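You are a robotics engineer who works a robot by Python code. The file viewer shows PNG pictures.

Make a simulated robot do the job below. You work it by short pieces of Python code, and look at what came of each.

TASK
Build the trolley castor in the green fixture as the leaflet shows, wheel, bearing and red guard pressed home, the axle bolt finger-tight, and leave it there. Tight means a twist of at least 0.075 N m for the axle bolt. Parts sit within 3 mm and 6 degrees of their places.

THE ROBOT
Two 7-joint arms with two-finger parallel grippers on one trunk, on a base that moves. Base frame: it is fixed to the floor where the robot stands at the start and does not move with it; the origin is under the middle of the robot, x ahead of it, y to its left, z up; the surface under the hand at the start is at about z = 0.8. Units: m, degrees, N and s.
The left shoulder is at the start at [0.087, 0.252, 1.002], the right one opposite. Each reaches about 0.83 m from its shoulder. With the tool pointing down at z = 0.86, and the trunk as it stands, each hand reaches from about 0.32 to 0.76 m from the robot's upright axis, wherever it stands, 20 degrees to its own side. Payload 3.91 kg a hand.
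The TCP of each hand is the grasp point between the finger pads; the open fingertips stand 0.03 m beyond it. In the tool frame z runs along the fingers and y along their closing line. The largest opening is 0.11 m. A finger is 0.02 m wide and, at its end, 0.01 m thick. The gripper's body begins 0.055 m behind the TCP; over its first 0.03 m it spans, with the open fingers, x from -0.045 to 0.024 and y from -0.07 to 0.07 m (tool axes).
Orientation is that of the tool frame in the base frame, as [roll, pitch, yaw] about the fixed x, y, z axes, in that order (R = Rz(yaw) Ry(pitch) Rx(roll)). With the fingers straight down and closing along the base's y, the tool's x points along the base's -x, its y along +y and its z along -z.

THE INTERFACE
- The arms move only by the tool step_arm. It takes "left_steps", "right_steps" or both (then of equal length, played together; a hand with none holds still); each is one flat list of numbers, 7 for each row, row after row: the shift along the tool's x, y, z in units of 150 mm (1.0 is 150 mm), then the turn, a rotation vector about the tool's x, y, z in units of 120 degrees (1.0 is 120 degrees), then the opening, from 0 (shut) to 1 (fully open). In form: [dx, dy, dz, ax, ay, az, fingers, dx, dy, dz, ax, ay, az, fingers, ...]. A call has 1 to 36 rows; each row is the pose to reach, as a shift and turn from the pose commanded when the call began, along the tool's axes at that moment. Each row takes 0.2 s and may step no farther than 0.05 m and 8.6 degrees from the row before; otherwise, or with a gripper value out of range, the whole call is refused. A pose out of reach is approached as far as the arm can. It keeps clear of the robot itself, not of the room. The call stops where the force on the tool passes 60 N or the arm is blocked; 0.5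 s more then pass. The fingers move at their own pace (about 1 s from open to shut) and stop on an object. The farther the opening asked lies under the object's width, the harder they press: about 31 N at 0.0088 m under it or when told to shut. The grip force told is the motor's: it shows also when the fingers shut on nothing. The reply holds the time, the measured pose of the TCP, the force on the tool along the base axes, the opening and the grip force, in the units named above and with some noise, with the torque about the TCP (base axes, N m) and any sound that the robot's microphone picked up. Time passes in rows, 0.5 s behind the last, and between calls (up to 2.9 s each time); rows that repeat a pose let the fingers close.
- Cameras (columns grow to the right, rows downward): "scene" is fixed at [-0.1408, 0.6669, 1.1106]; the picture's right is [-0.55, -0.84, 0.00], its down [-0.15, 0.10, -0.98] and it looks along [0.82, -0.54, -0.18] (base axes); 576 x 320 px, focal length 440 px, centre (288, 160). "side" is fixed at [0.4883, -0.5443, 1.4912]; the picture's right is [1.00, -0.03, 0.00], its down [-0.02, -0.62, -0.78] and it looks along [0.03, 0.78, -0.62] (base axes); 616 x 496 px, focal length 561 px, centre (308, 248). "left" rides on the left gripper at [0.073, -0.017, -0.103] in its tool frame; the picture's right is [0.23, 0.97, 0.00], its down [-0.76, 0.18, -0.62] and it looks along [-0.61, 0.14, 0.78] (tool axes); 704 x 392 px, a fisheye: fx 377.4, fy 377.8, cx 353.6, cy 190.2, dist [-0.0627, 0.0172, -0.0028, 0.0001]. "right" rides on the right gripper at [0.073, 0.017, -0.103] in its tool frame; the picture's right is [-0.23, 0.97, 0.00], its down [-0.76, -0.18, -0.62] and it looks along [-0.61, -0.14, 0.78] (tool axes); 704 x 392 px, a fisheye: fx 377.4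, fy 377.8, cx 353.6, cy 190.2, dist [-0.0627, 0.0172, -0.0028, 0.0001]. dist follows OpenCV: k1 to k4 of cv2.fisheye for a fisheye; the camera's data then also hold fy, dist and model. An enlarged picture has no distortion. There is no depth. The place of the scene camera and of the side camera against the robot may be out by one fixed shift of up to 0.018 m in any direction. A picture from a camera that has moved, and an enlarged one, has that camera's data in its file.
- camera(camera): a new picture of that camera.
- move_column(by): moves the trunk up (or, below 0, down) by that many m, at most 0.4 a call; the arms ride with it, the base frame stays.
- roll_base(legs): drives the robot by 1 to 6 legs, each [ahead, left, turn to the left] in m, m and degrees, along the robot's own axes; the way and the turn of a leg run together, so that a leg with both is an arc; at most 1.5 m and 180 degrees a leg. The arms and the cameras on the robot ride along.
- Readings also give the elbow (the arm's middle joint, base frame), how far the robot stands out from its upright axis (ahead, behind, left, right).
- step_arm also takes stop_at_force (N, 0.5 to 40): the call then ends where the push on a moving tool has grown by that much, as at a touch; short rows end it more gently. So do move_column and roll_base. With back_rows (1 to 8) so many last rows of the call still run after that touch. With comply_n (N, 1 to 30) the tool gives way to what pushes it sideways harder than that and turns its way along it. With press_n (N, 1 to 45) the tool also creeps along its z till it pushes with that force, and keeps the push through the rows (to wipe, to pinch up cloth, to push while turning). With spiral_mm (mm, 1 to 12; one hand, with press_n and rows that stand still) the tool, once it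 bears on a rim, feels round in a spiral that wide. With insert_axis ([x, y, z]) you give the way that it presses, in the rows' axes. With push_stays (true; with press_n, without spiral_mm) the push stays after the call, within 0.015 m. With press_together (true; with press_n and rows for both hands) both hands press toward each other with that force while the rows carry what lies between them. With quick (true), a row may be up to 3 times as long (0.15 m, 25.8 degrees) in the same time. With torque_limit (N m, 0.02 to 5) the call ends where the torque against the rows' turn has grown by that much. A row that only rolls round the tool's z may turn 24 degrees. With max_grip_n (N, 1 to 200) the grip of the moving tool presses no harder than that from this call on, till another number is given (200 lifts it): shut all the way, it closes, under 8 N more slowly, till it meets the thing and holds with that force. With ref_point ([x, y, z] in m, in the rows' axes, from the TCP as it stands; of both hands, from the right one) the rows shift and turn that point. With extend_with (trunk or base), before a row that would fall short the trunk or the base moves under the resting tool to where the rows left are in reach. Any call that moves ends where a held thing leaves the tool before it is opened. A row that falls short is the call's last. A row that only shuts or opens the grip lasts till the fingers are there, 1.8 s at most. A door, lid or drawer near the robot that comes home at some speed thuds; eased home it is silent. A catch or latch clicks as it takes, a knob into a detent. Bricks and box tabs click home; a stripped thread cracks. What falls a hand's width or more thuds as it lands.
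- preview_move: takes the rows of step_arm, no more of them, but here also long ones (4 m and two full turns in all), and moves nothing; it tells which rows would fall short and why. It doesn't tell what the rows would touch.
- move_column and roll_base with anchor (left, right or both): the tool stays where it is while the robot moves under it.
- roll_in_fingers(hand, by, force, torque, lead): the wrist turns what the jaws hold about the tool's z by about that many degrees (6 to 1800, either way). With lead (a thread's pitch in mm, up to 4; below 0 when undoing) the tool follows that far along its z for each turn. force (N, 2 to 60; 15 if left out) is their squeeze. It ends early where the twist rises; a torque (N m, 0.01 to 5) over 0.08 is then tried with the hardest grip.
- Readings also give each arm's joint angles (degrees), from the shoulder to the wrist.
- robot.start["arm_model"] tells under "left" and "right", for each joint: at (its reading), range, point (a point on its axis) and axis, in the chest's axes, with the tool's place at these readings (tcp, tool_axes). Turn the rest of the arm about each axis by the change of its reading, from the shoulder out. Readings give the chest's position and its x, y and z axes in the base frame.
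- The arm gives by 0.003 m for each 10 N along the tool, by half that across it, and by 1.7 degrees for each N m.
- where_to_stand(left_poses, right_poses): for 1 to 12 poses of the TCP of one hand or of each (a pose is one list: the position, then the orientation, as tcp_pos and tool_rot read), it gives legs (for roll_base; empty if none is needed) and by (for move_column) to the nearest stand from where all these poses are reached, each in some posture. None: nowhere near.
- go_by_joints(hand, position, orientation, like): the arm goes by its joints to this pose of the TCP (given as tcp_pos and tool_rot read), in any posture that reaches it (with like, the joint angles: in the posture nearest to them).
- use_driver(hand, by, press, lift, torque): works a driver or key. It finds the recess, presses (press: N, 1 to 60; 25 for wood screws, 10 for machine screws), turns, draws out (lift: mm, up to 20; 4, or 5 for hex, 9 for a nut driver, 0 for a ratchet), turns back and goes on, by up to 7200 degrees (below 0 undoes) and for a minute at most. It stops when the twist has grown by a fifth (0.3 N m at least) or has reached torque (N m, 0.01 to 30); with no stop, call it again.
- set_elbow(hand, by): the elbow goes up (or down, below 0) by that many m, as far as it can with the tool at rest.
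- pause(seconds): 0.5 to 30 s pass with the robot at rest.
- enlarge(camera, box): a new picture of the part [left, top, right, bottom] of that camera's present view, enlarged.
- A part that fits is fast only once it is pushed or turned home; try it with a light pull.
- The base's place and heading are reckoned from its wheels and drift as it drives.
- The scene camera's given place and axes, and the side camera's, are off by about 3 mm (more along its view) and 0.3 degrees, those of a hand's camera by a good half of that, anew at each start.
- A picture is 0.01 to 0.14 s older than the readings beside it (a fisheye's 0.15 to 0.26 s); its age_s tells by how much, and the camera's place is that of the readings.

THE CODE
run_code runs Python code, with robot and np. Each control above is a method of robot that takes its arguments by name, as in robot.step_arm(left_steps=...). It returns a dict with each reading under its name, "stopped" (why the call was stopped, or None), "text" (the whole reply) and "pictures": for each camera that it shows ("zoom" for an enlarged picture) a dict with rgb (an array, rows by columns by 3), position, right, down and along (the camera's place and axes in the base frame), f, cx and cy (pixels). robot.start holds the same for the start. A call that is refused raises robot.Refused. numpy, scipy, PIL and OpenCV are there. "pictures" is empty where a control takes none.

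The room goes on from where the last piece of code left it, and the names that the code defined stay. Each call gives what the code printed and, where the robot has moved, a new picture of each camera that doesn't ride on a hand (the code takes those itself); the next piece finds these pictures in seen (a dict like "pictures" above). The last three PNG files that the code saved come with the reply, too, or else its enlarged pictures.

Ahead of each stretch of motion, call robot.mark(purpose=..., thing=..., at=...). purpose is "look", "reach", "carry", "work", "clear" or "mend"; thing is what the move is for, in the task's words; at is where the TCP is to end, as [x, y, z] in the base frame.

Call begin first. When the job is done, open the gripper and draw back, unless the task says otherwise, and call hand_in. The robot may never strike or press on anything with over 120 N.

Request:
begin()

```text
The code runs in /workdir/runs/start0.
t: 0.0
left_tcp_pos: [0.4678, 0.3793, 1.0967]
left_tool_rot: [-180.0, 0.1, -179.9]
left_wrist_force: [-0.3, 0.1, 0.5]
left_moment: [0.04, 0.01, -0.01]
left_opening: 0.1101
left_finger_force: 0.0
left_joint angles: [14.9, 130.6, 40.9, 91.2, 128.6, -100.7, 26.8]
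left_elbow: [0.1919, 0.4921, 1.2119]
right_tcp_pos: [0.4194, -0.1054, 1.1432]
right_tool_rot: [180.0, 0.0, 180.0]
right_wrist_force: [0.4, 0.2, -0.3]
right_moment: [-0.02, 0.0, 0.04]
right_opening: 0.11
right_finger_force: 0.1
right_joint angles: [160.2, 24.9, -75.5, 91.2, -54.6, 115.2, -101.3]
right_elbow: [0.3424, -0.3667, 1.1848]
trunk travel left (down, up): [-0.261, 0.253]
robot x, y, heading: [-0.0016, 0.0024, 0.3]
stands out: [0.517, 0.32, 0.571, 0.438]
chest position: [0.0714, 0.0007, 1.0138]
chest axes: [[0.813, 0.0, -0.5823], [0.0, 1.0, 0.0], [0.5823, 0.0, 0.813]]
at 0 s; pictures: scene, side
```

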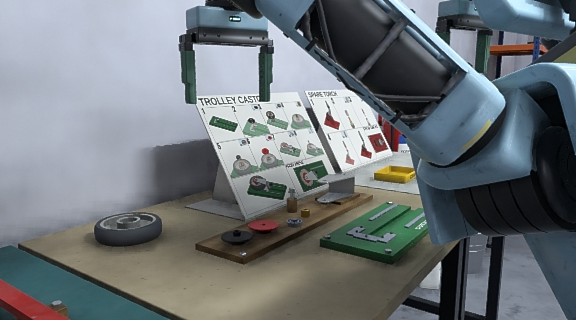

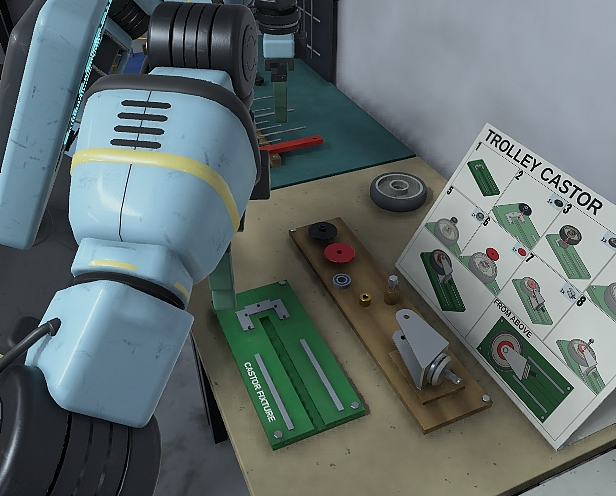

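```python
from PIL import Image
import json
def save(p,name,scale=1):
    im=Image.fromarray(p['rgb'])
    if scale!=1: im=im.resize((int(im.width*scale),int(im.height*scale)),Image.LANCZOS)
    im.save(name)
print(robot.start.keys())
print(robot.start['arm_model'])
for k,p in robot.start['pictures'].items():
    print(k,{a:b for a,b in p.items() if a!='rgb'})
r=robot.enlarge(camera='side',box=[400,110,616,330]); print(r['text']); save(r['pictures']['zoom'],'a.png'); print({a:b for a,b in r['pictures']['zoom'].items() if a!='rgb'}, r['pictures']['zoom']['rgb'].shape)
r=robot.enlarge(camera='side',box=[430,260,616,460]); save(r['pictures']['zoom'],'b.png')
r=robot.enlarge(camera='scene',box=[190,85,340,225]); save(r['pictures']['zoom'],'c.png')
```

```text
dict_keys(['stopped', 'text', 't', 'left_tcp_pos', 'left_tool_rot', 'left_wrist_force', 'left_moment', 'left_opening', 'left_finger_force', 'left_joint angles', 'left_elbow', 'right_tcp_pos', 'right_tool_rot', 'right_wrist_force', 'right_moment', 'right_opening', 'right_finger_force', 'right_joint angles', 'right_elbow', 'trunk travel left (down, up)', 'robot x, y, heading', 'stands out', 'chest position', 'chest axes', 'pictures', 'arm_model'])
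{'left': {'at': [14.95, 130.6, 40.92, 91.21, 128.56, -100.68, 26.76], 'range': [[-66.0, 170.0], [-23.0, 147.0], [-147.0, 147.0], [2.0, 144.0], [-164.0, 164.0], [-115.0, 115.0], [-172.0, 172.0]], 'point': [[0.02, 0.182, 0.0], [0.02, 0.252, 0.0], [0.0032, 0.3278, 0.0628], [-0.0178, 0.4919, 0.2295], [0.037, 0.4709, 0.3139], [0.1635, 0.3786, 0.4521], [0.1955, 0.3786, 0.4074]], 'axis': [[0.0, -1.0, 0.0], [0.9662, 0.0, 0.2579], [0.1678, -0.7593, -0.6287], [0.7808, 0.4917, -0.3854], [-0.6052, 0.4422, -0.6619], [-0.3654, -0.8931, -0.2625], [-0.5829, -0.0003, 0.8126]], 'slides': [False, False, False, False, False, False, False], 'tcp': [0.2742, 0.3786, 0.2977], 'tool_axes': [[-0.8126, -0.0004, -0.5829], [-0.0005, 1.0, 0.0], [0.5829, 0.0003, -0.8126]]}, 'right': {'at': [160.2, 24.93, -75.53, 91.2, -54.62, 115.16, -101.32], 'range': [[-66.0, 170.0], [-23.0, 147.0], [-147.0, 147.0], [2.0, 144.0], [-164.0, 164.0], [-115.0, 115.0], [-172.0, 172.0]], 'point': [[0.02, -0.182, 0.0], [0.02, -0.252, 0.0], [0.0507, -0.2941, 0.0852], [0.1193, -0.3659, 0.298], [0.1183, -0.2908, 0.3682], [0.0967, -0.1056, 0.4623], [0.1287, -0.1055, 0.4176]], 'axis': [[0.0, -1.0, 0.0], [0.9409, 0.0, -0.3387], [0.3071, -0.4215, 0.8533], [-0.9467, -0.2266, 0.2288], [-0.1034, 0.8867, 0.4506], [-0.7969, 0.1973, -0.571], [0.5827, 0.0014, -0.8127]], 'slides': [False, False, False, False, False, False, False], 'tcp': [0.2074, -0.1053, 0.3079], 'tool_axes': [[-0.8127, 0.0011, -0.5827], [0.0, 1.0, 0.0018], [0.5827, 0.0014, -0.8127]]}}
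scene {'position': array([-0.1408,  0.6669,  1.1106]), 'right': array([-0.5465, -0.8375,  0.    ]), 'down': array([-0.15  ,  0.0979, -0.9838]), 'along': array([ 0.8239, -0.5376, -0.1791]), 'f': 439.6, 'cx': 288.0, 'cy': 160.0, 'age_s': 0.108}
right {'position': array([ 0.3456, -0.0893,  1.2479]), 'right': array([0.2282, 0.9736, 0.002 ]), 'down': array([ 0.7602, -0.1794,  0.6243]), 'along': array([ 0.6082, -0.1409, -0.7812]), 'f': 377.4, 'cx': 353.6, 'cy': 190.2, 'fy': 377.8, 'dist': array([-0.0627,  0.0172, -0.0028,  0.0001]), 'model': 'fisheye', 'age_s': 0.205}
left {'position': array([0.395 , 0.3627, 1.1992]), 'right': array([-2.266e-01,  9.739e-01, -5.000e-04]), 'down': array([0.7616, 0.1776, 0.6233]), 'along': array([ 0.6072,  0.1409, -0.782 ]), 'f': 377.4, 'cx': 353.6, 'cy': 190.2, 'fy': 377.8, 'dist': array([-0.0627,  0.0172, -0.0028,  0.0001]), 'model': 'fisheye', 'age_s': 0.206}
side {'position': array([ 0.4883, -0.5443,  1.4912]), 'right': array([ 0.9994, -0.0345,  0.    ]), 'down': array([-0.0214, -0.6215, -0.7831]), 'along': array([ 0.027 ,  0.7827, -0.6218]), 'f': 560.8, 'cx': 308.0, 'cy': 248.0, 'age_s': 0.089}
2.25 times; it has an f, cx and cy of its own
{'position': array([ 0.4883, -0.5443,  1.4912]), 'right': array([ 0.9994, -0.0345,  0.    ]), 'down': array([-0.0214, -0.6215, -0.7831]), 'along': array([ 0.027 ,  0.7827, -0.6218]), 'f': 1264.4, 'cx': -78.4, 'cy': 311.1, 'age_s': 0.089} (496, 616, 3)
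at 0 s; pictures: a.png, b.png, c.png
```

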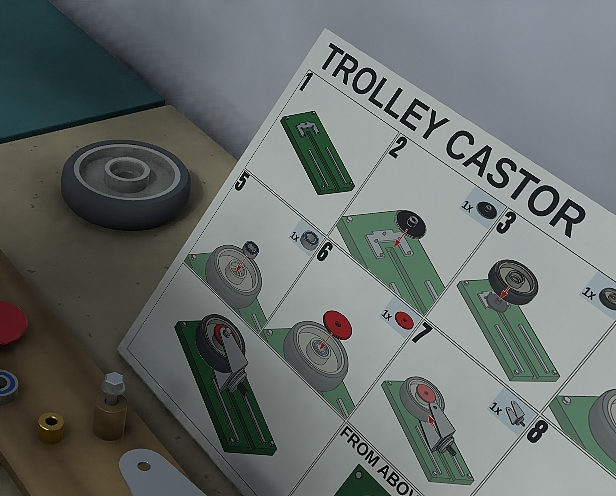

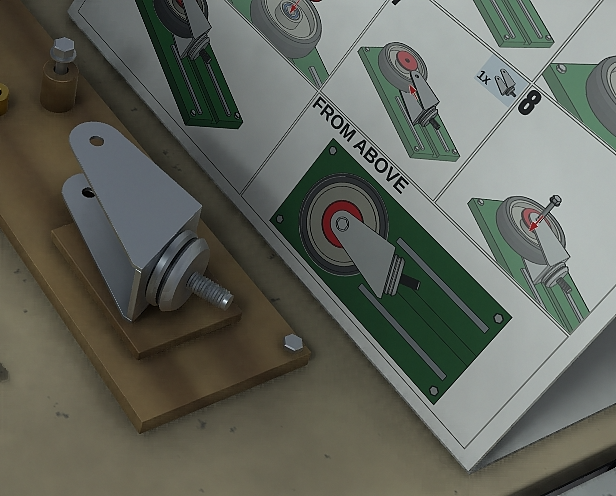

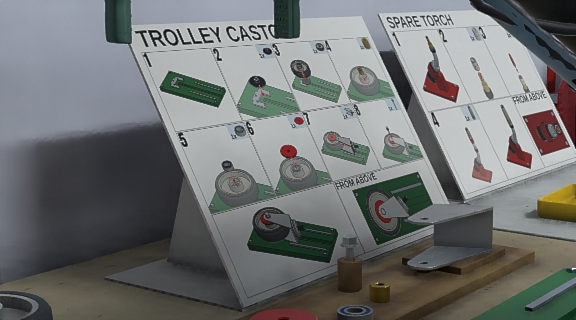

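```python
save(robot.start['pictures']['right'],'a.png',1.5)
save(robot.start['pictures']['left'],'b.png',1.5)
r=robot.enlarge(camera='side',box=[200,260,400,460]); save(r['pictures']['zoom'],'c.png',1.5)
```

```text
at 0 s; pictures: a.png, b.png, c.png
```

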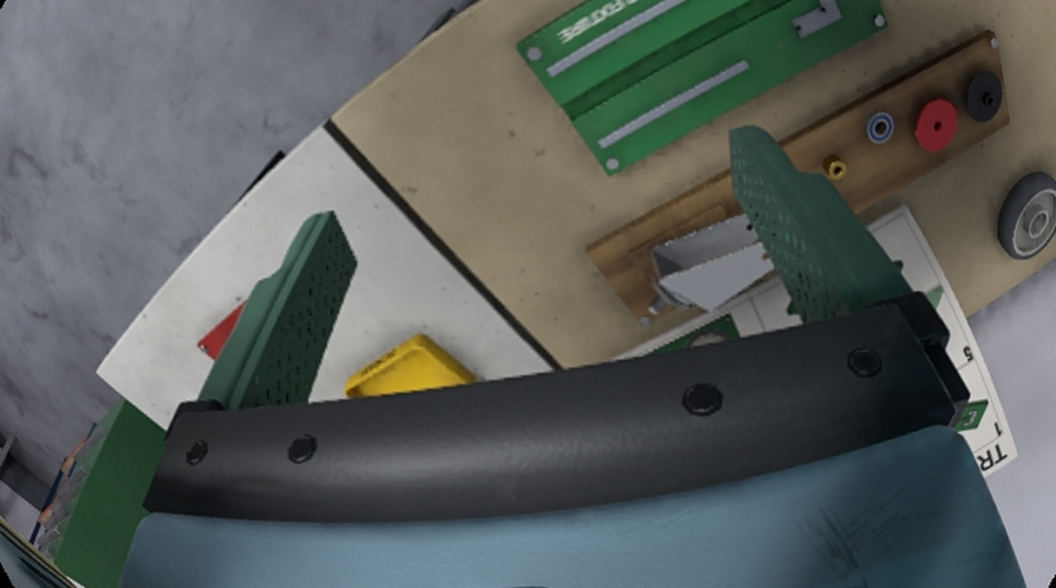

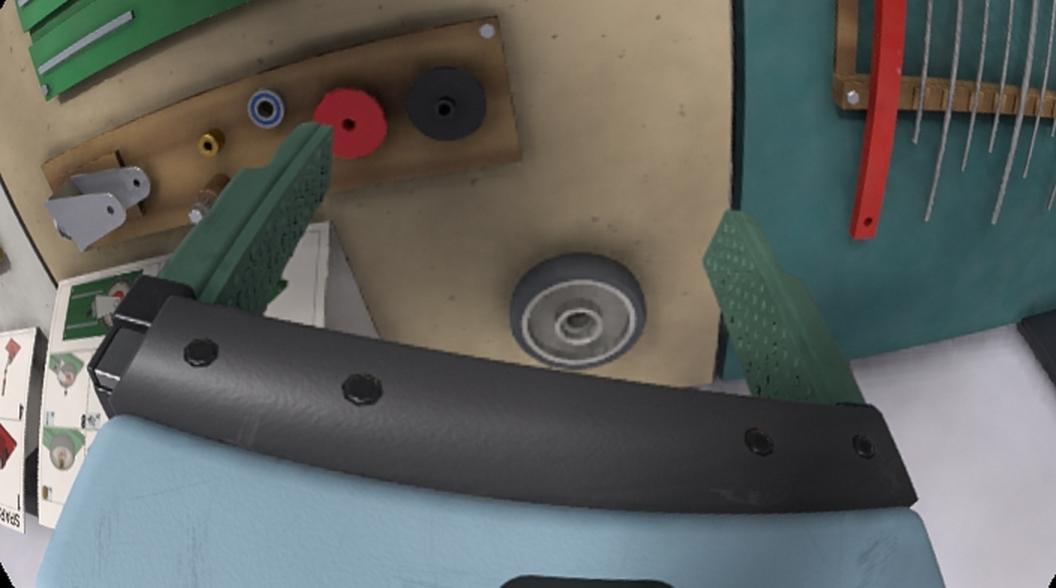

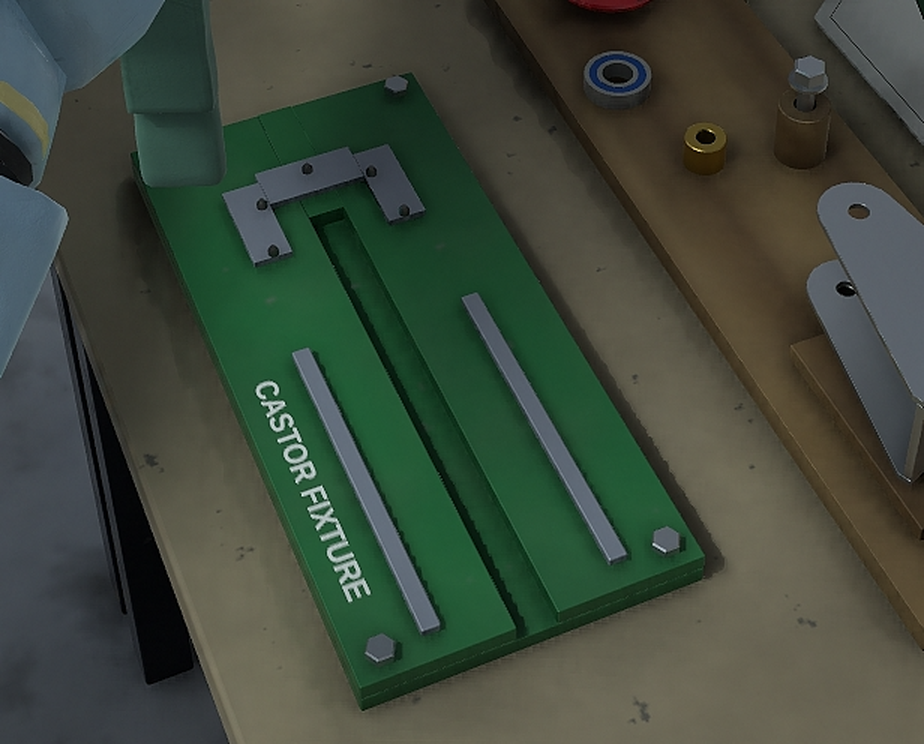

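```python
def zoom(cam,box,name,scale=1.5):
    r=robot.enlarge(camera=cam,box=box); p=r['pictures']['zoom']; save(p,name,scale); return p
zoom('side',[460,150,560,240],'a.png')
zoom('side',[525,190,616,290],'b.png')
zoom('side',[415,195,535,300],'c.png')
```

```text
at 0 s; pictures: a.png, b.png, c.png
```

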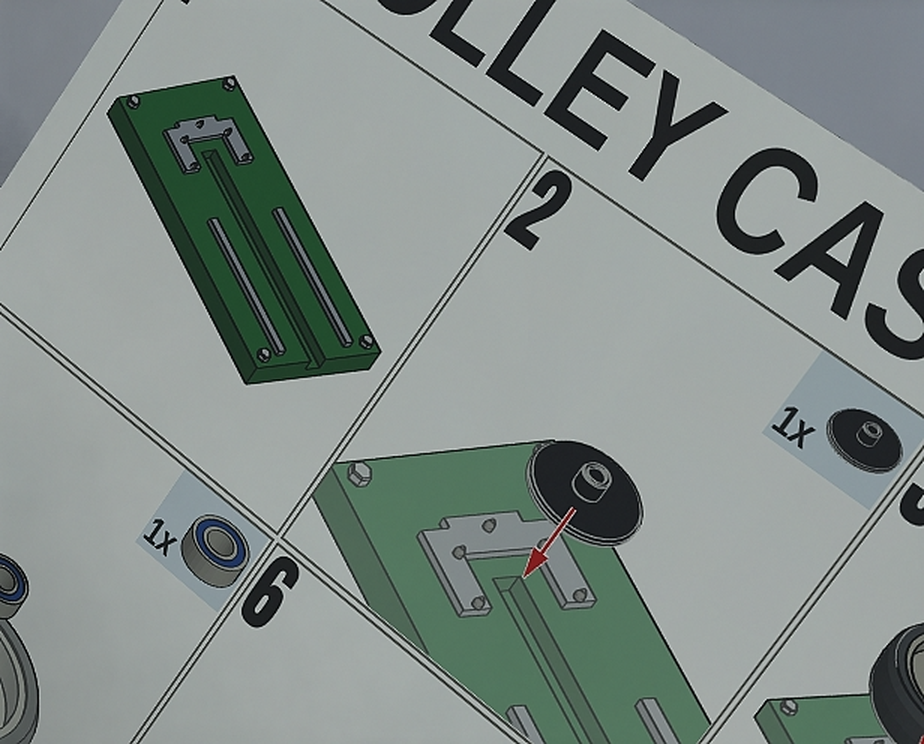

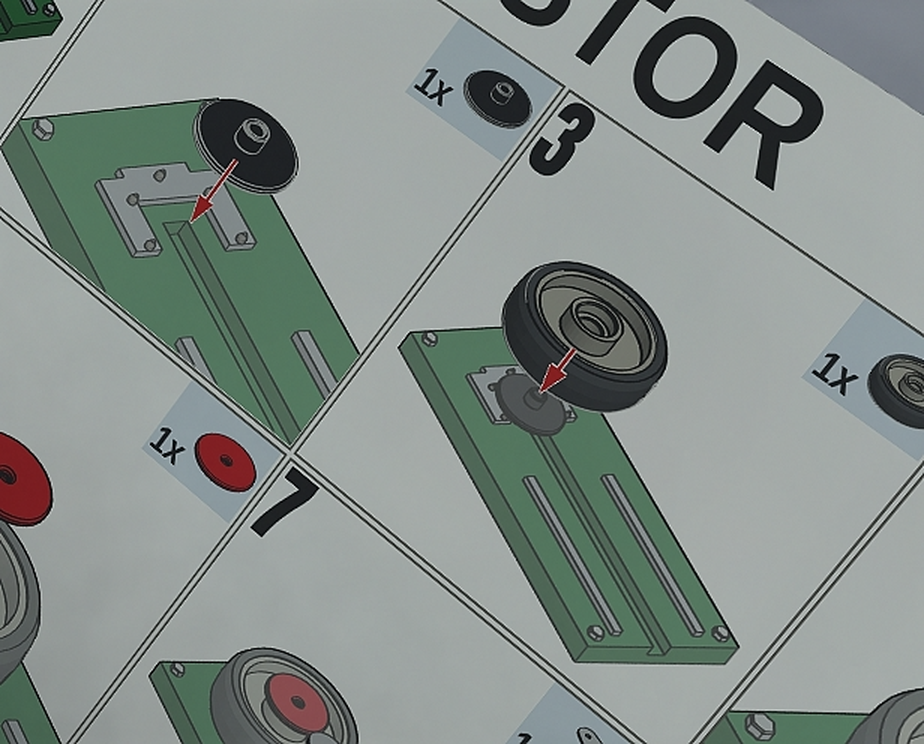

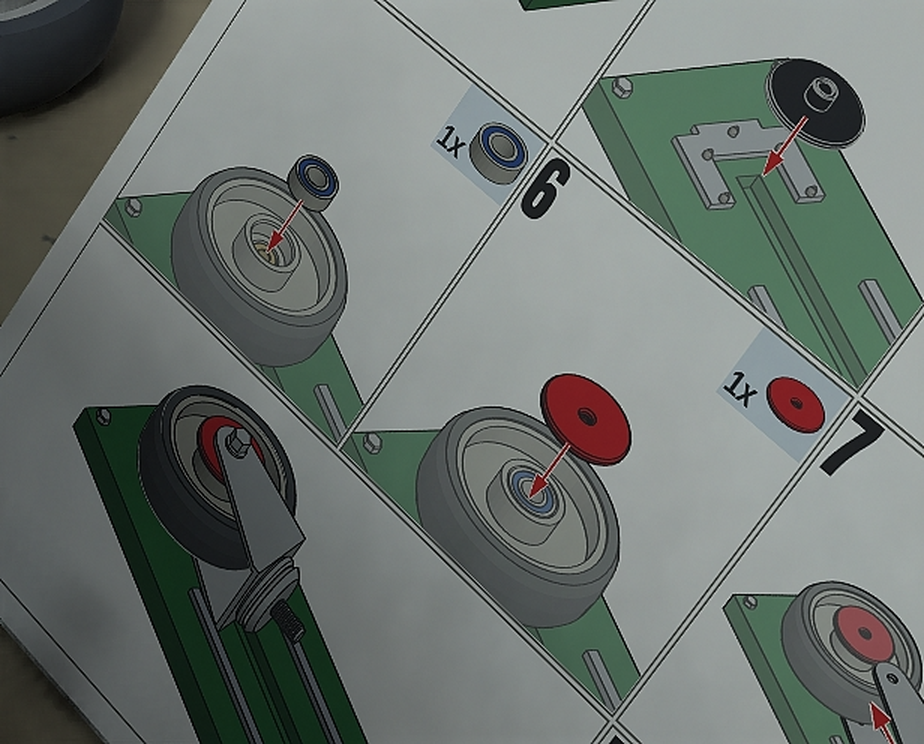

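```python
zoom('side',[495,265,595,345],'a.png')
zoom('scene',[250,92,330,137],'b.png',2)
zoom('scene',[250,125,330,170],'c.png',2)
```

```text
at 0 s; pictures: a.png, b.png, c.png
```

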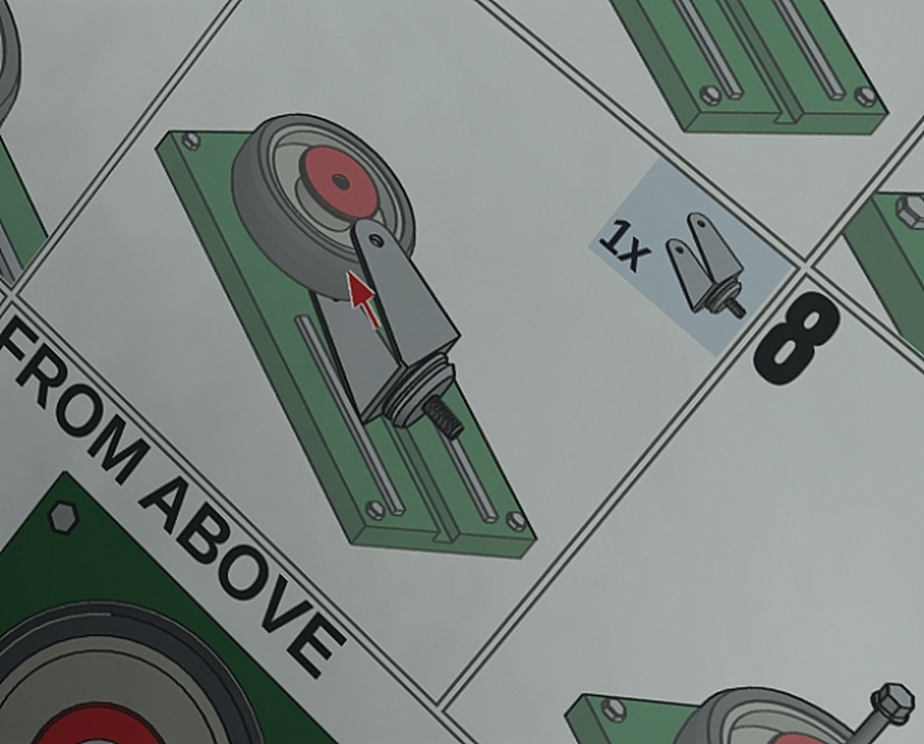

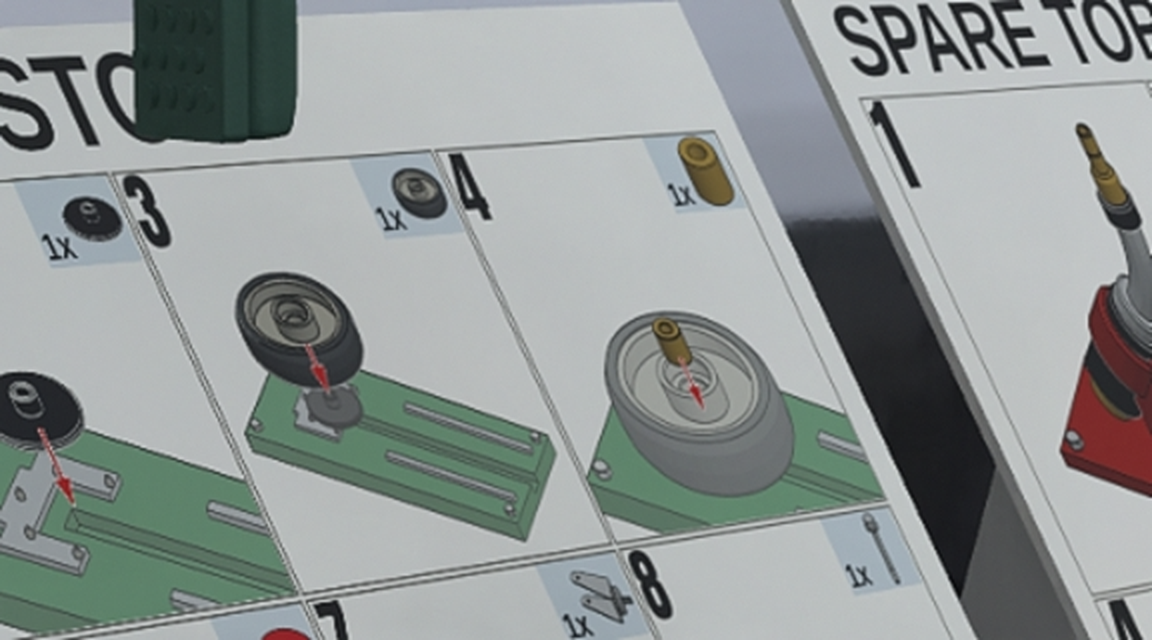

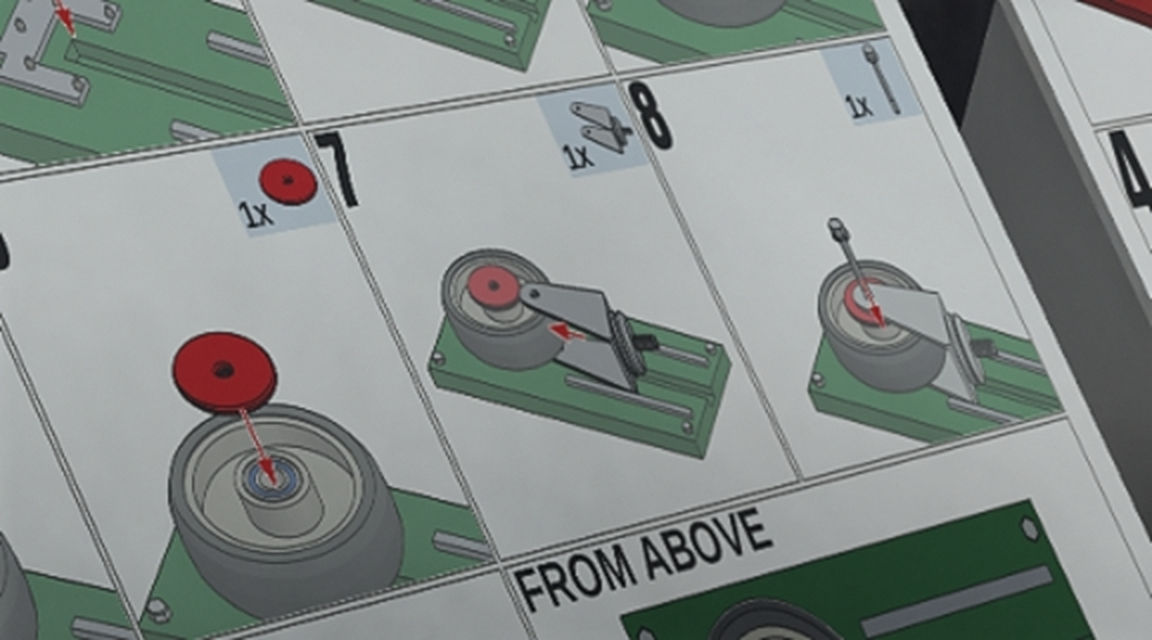

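```python
Z={}
Z['s1']=zoom('side',[285,205,385,290],'a.png')
Z['s2']=zoom('side',[320,250,420,335],'b.png')
Z['s3']=zoom('side',[370,300,495,410],'c.png')
```

```text
at 0 s; pictures: a.png, b.png, c.png
```

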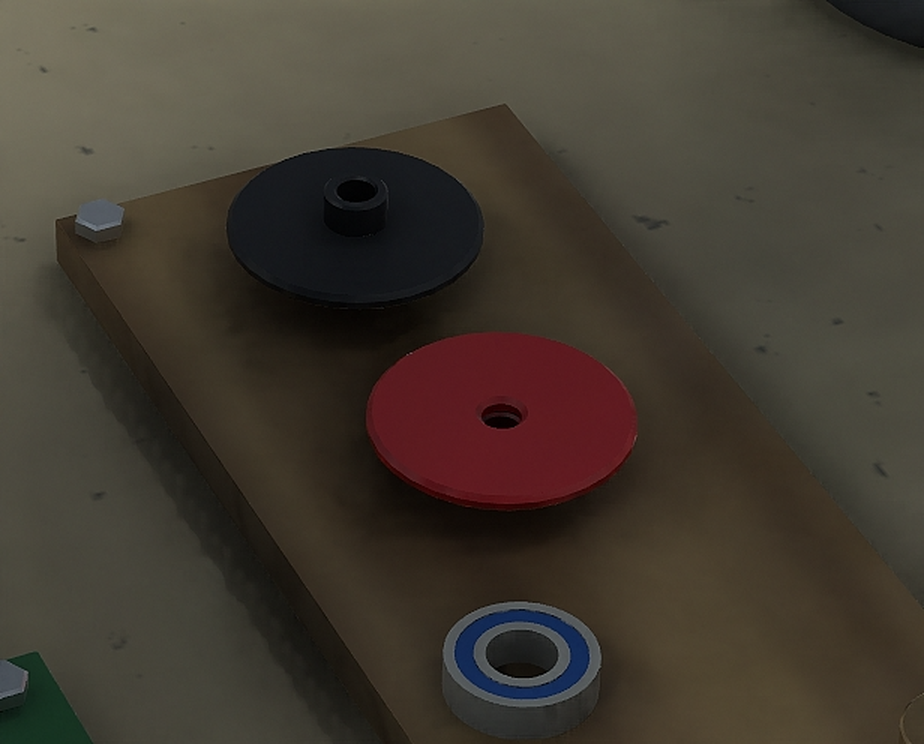

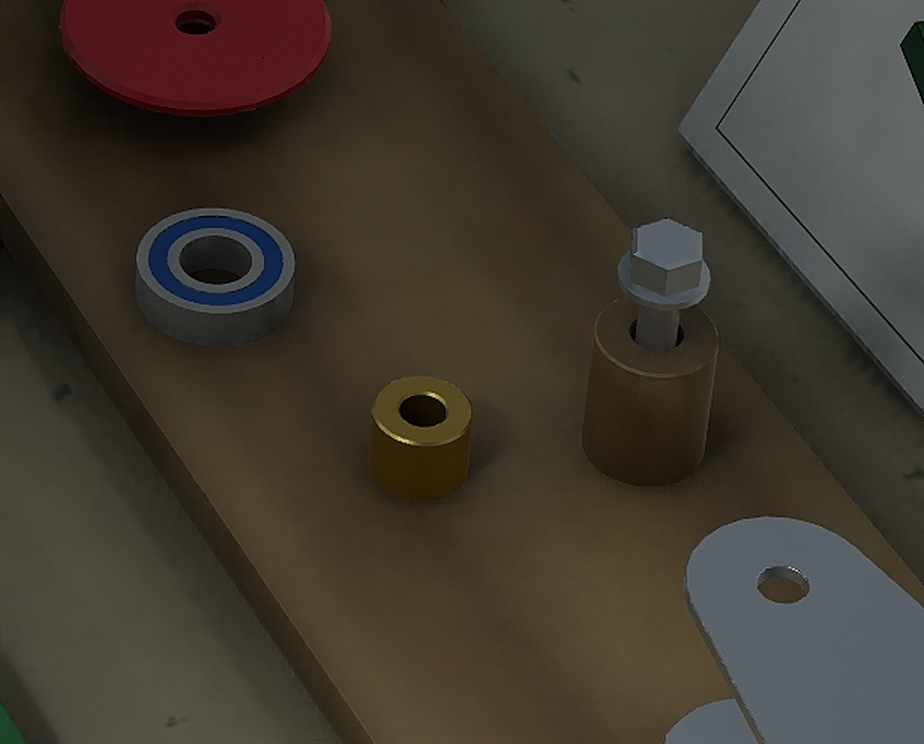

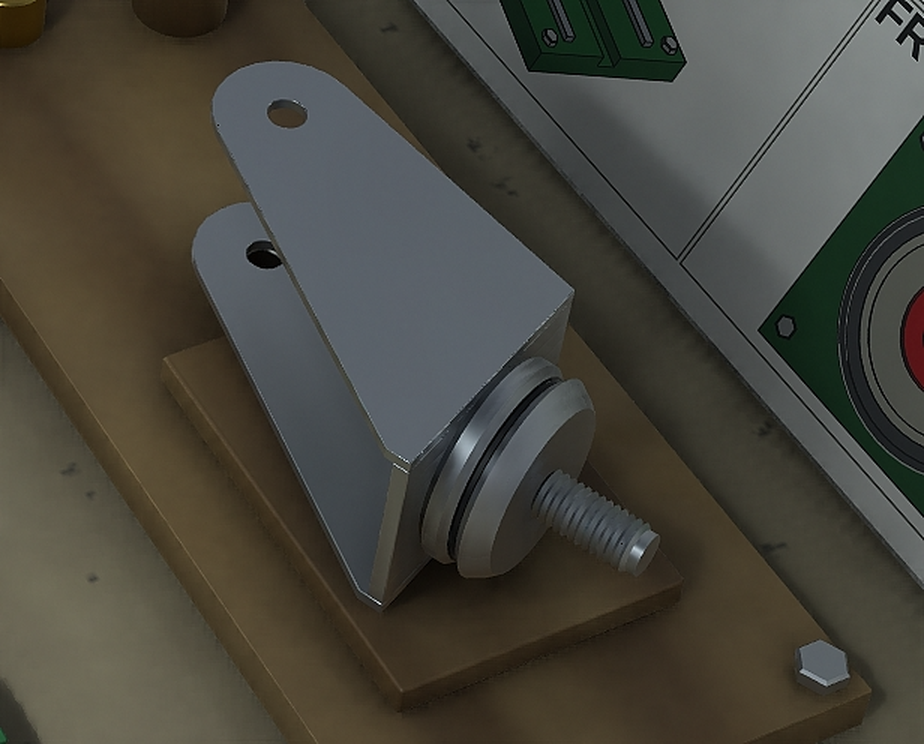

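```python
Z['c1']=zoom('scene',[205,205,301,258],'a.png',2)
Z['c2']=zoom('scene',[270,175,366,230],'b.png',2)
Z['c3']=zoom('scene',[318,195,438,265],'c.png',2)
```

```text
at 0 s; pictures: a.png, b.png, c.png
```

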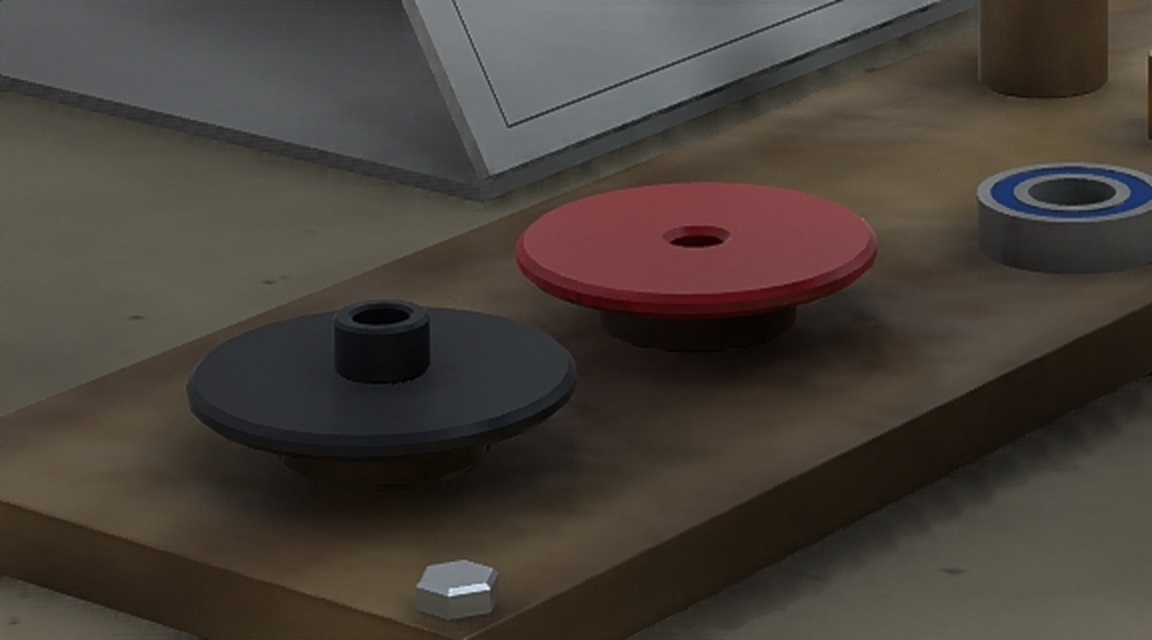

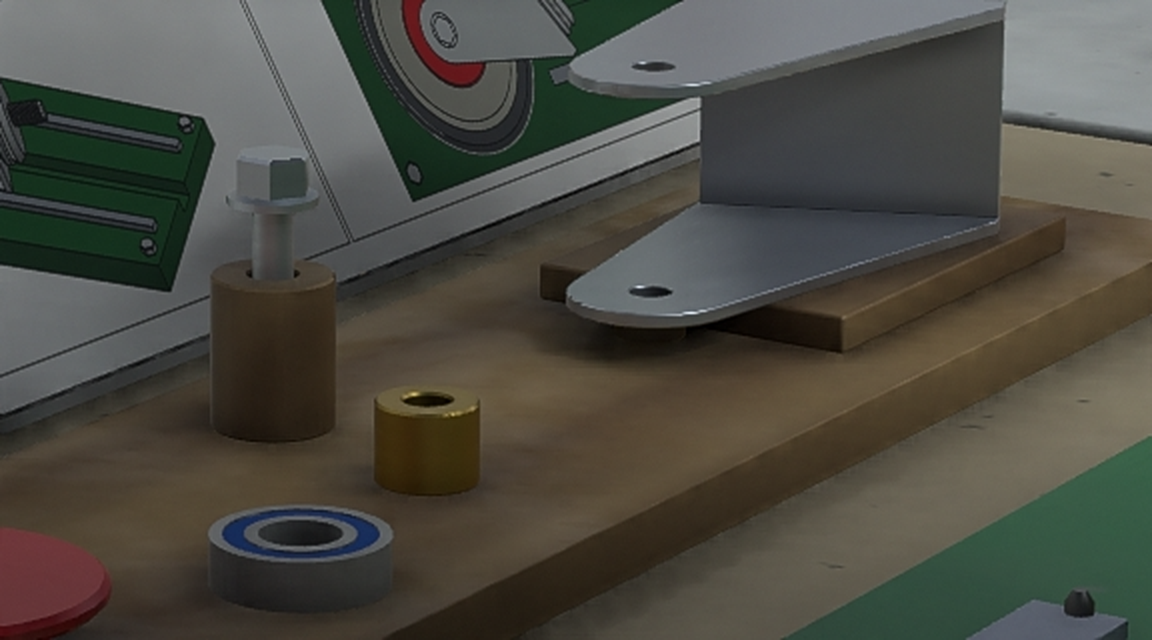

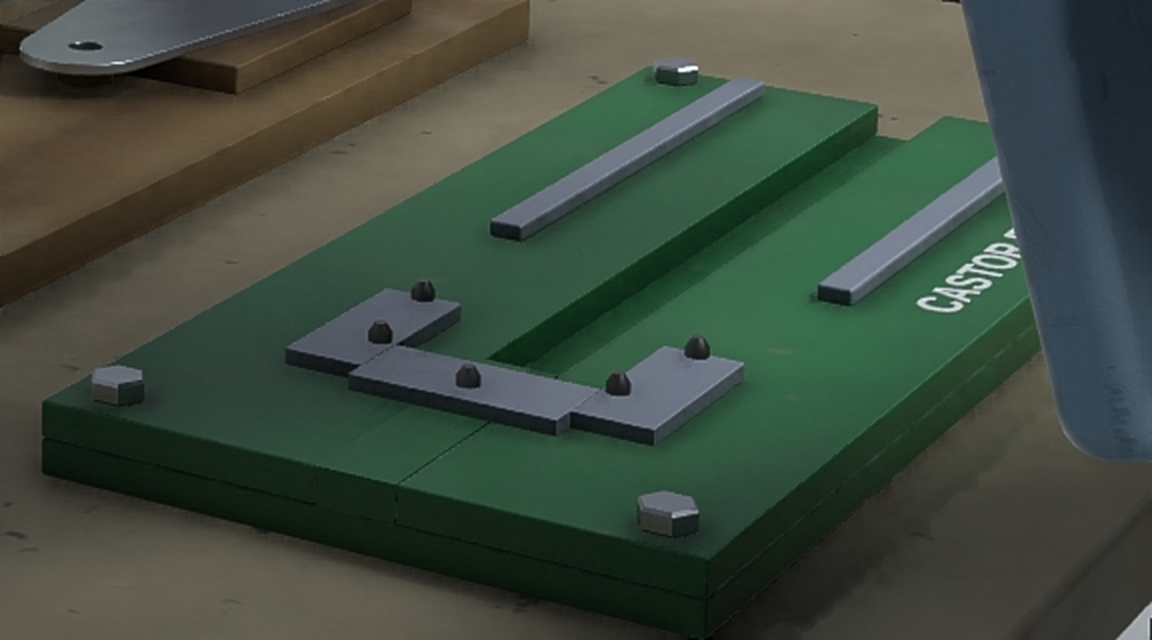

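```python
Z['cw']=zoom('scene',[82,200,178,253],'a.png',2)
Z['sw']=zoom('side',[348,150,450,232],'b.png')
Z['sn']=zoom('side',[212,272,314,354],'c.png')
```

```text
at 0 s; pictures: a.png, b.png, c.png
```

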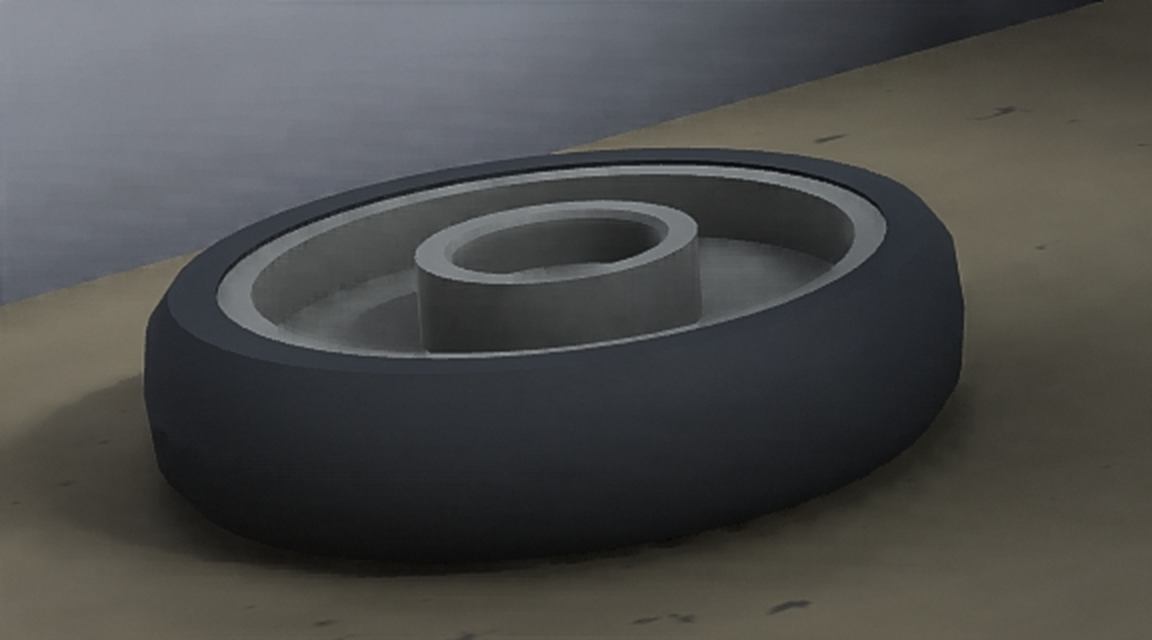

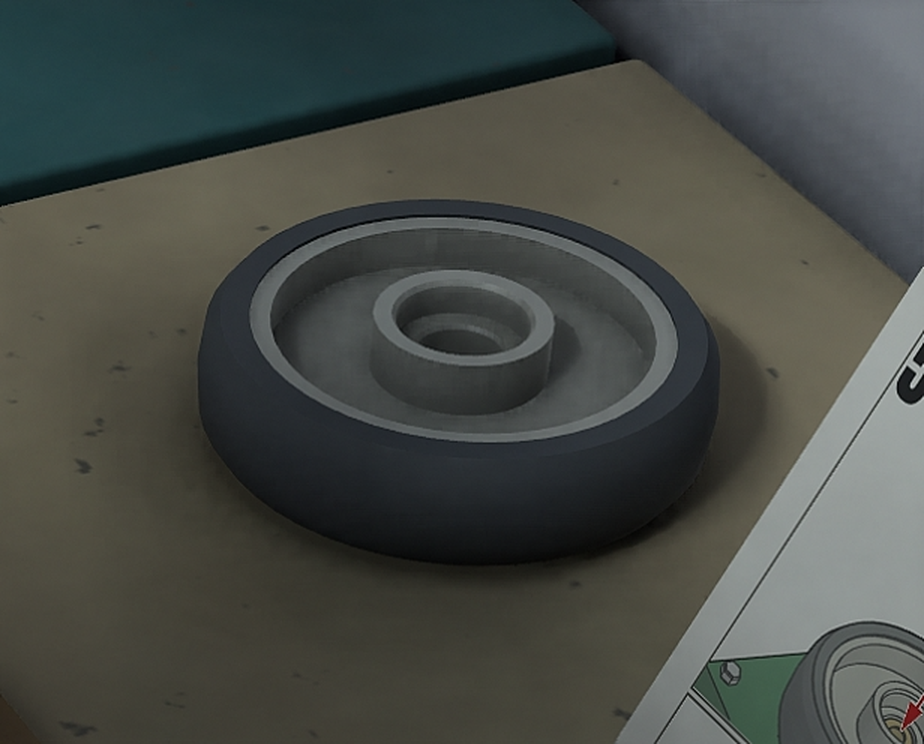

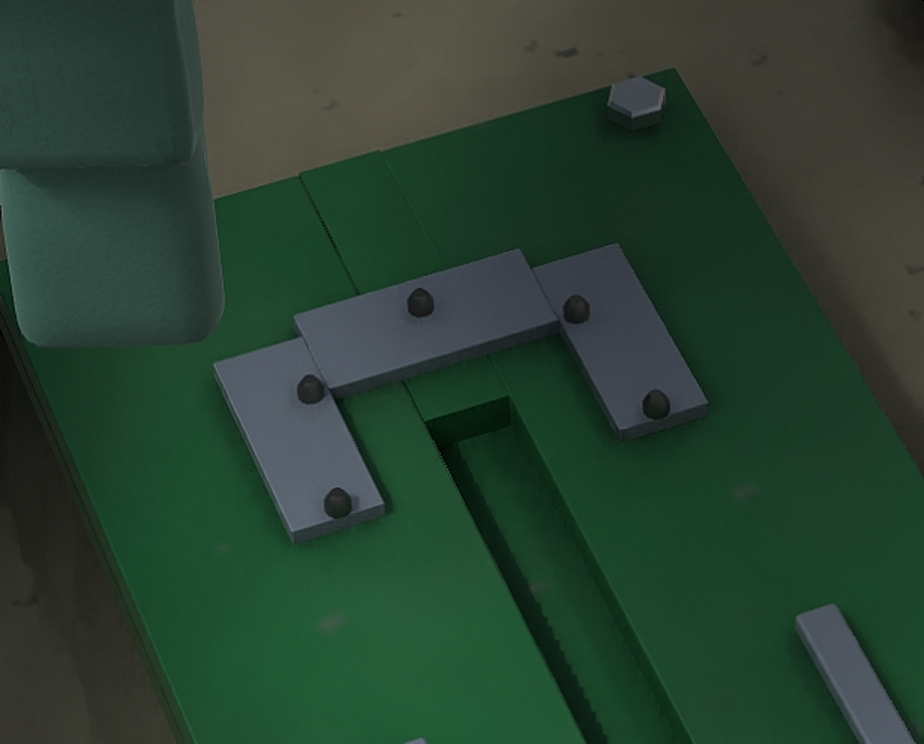

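```python
Z['l1']=zoom('left',[150,0,350,120],'a.png',1.5)
Z['lw']=zoom('left',[310,155,470,255],'b.png',1.5)
Z['l2']=zoom('left',[20,60,200,175],'c.png',1.5)
for k in ['l1','lw','l2']:
    print(k,{a:b for a,b in Z[k].items() if a!='rgb'},Z[k]['rgb'].shape)
```

```text
l1 {'position': array([0.395 , 0.3627, 1.1992]), 'right': array([-2.266e-01,  9.739e-01, -5.000e-04]), 'down': array([0.7616, 0.1776, 0.6233]), 'along': array([ 0.6072,  0.1409, -0.782 ]), 'f': 1024.5, 'cx': 713.9, 'cy': 781.7, 'age_s': 0.206} (704, 704, 3)
lw {'position': array([0.395 , 0.3627, 1.1992]), 'right': array([-2.266e-01,  9.739e-01, -5.000e-04]), 'down': array([0.7616, 0.1776, 0.6233]), 'along': array([ 0.6072,  0.1409, -0.782 ]), 'f': 1593.2, 'cx': 187.1, 'cy': 285.6, 'age_s': 0.206} (704, 704, 3)
l2 {'position': array([0.395 , 0.3627, 1.1992]), 'right': array([-2.266e-01,  9.739e-01, -5.000e-04]), 'down': array([0.7616, 0.1776, 0.6233]), 'along': array([ 0.6072,  0.1409, -0.782 ]), 'f': 701.3, 'cx': 1009.7, 'cy': 563.8, 'age_s': 0.206} (704, 704, 3)
at 0 s; pictures: a.png, b.png, c.png
```

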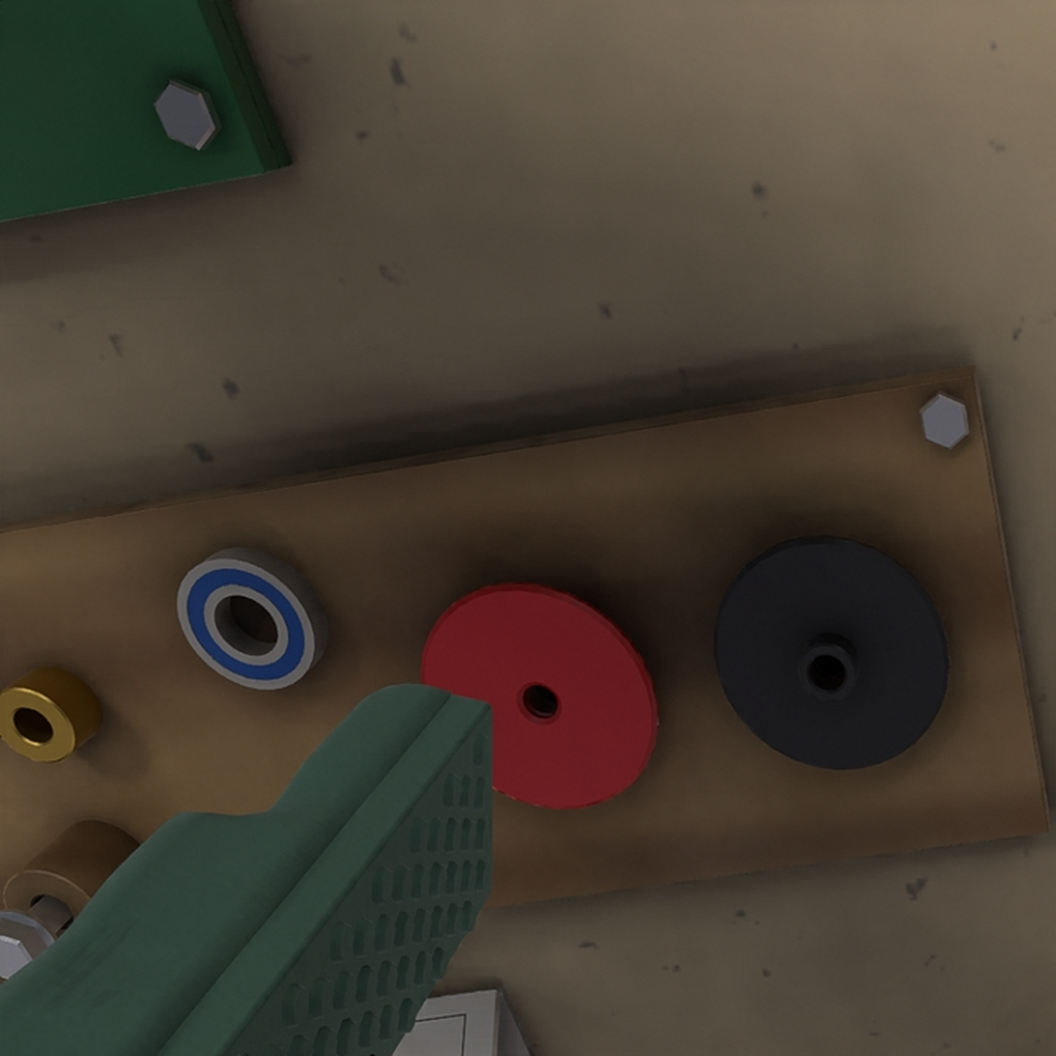

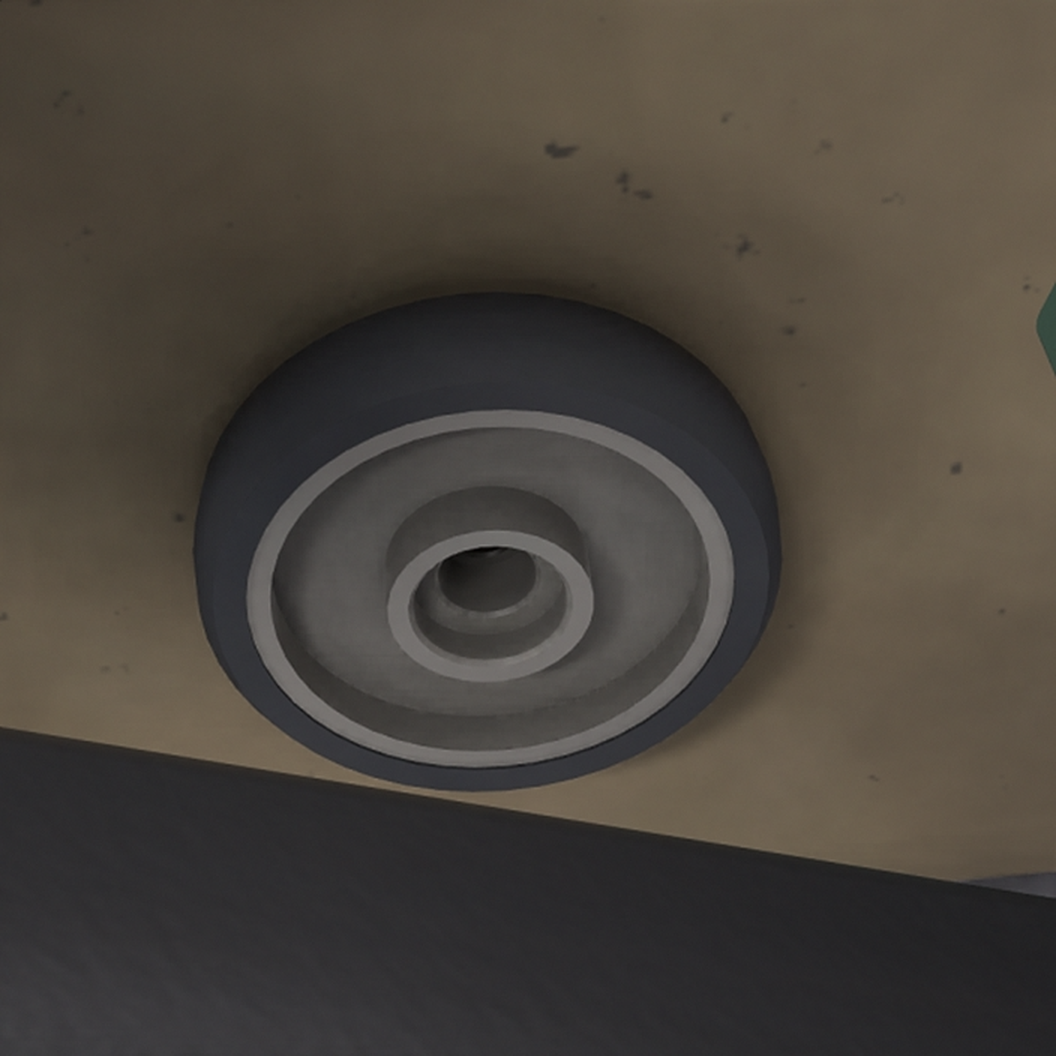

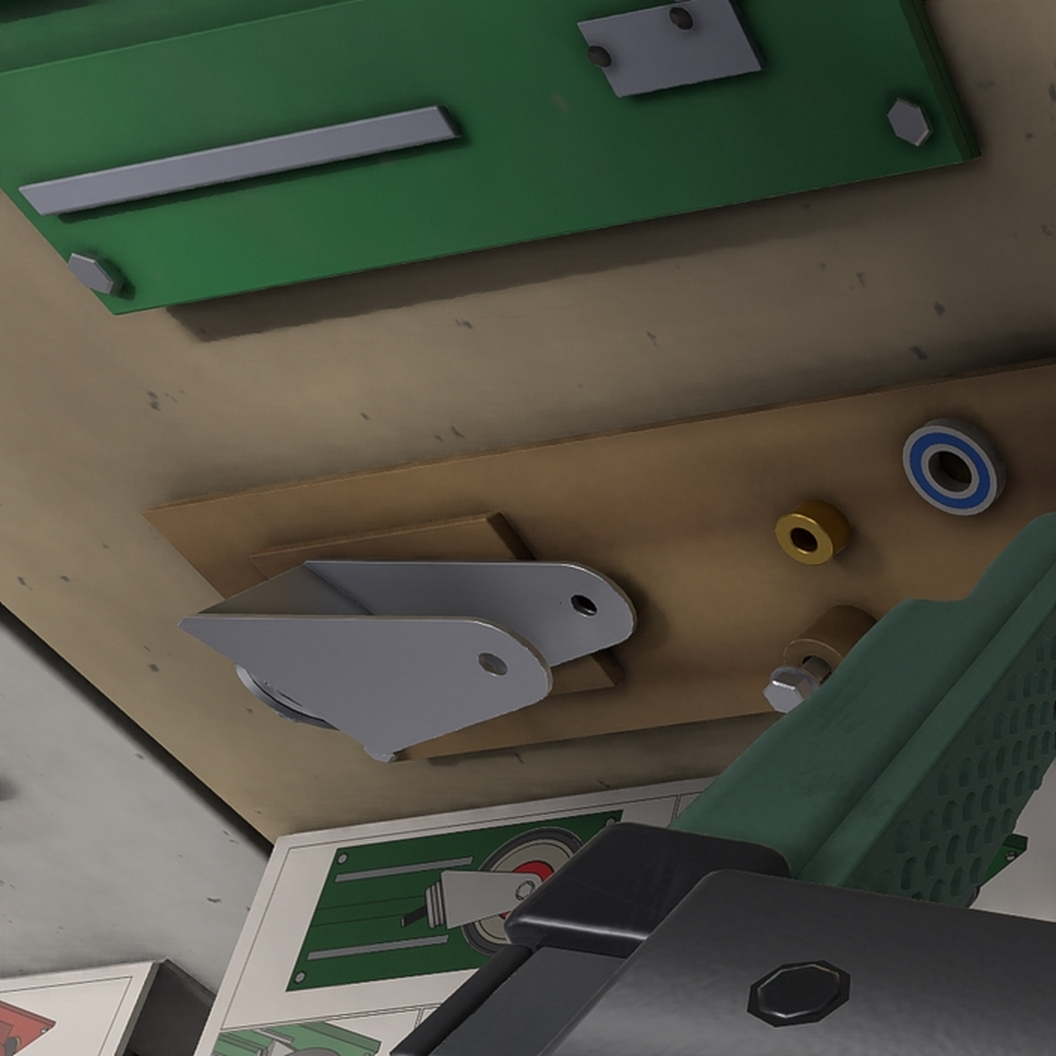

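```python
Z['r1']=zoom('right',[520,0,690,125],'a.png',1.5)
Z['r2']=zoom('right',[335,0,545,125],'b.png',1.5)
Z['r3']=zoom('right',[380,120,540,225],'c.png',1.5)
for k in ['r1','r2','r3']:
    print(k,{a:b for a,b in Z[k].items() if a!='rgb'},Z[k]['rgb'].shape)
```

```text
r1 {'position': array([ 0.3456, -0.0893,  1.2479]), 'right': array([0.2282, 0.9736, 0.002 ]), 'down': array([ 0.7602, -0.1794,  0.6243]), 'along': array([ 0.6082, -0.1409, -0.7812]), 'f': 610.3, 'cx': -296.0, 'cy': 692.1, 'age_s': 0.205} (704, 704, 3)
r2 {'position': array([ 0.3456, -0.0893,  1.2479]), 'right': array([0.2282, 0.9736, 0.002 ]), 'down': array([ 0.7602, -0.1794,  0.6243]), 'along': array([ 0.6082, -0.1409, -0.7812]), 'f': 1008.8, 'cx': 55.3, 'cy': 762.0, 'age_s': 0.205} (704, 704, 3)
r3 {'position': array([ 0.3456, -0.0893,  1.2479]), 'right': array([0.2282, 0.9736, 0.002 ]), 'down': array([ 0.7602, -0.1794,  0.6243]), 'along': array([ 0.6082, -0.1409, -0.7812]), 'f': 1446.9, 'cx': -101.6, 'cy': 429.1, 'age_s': 0.205} (704, 704, 3)
at 0 s; pictures: a.png, b.png, c.png
```

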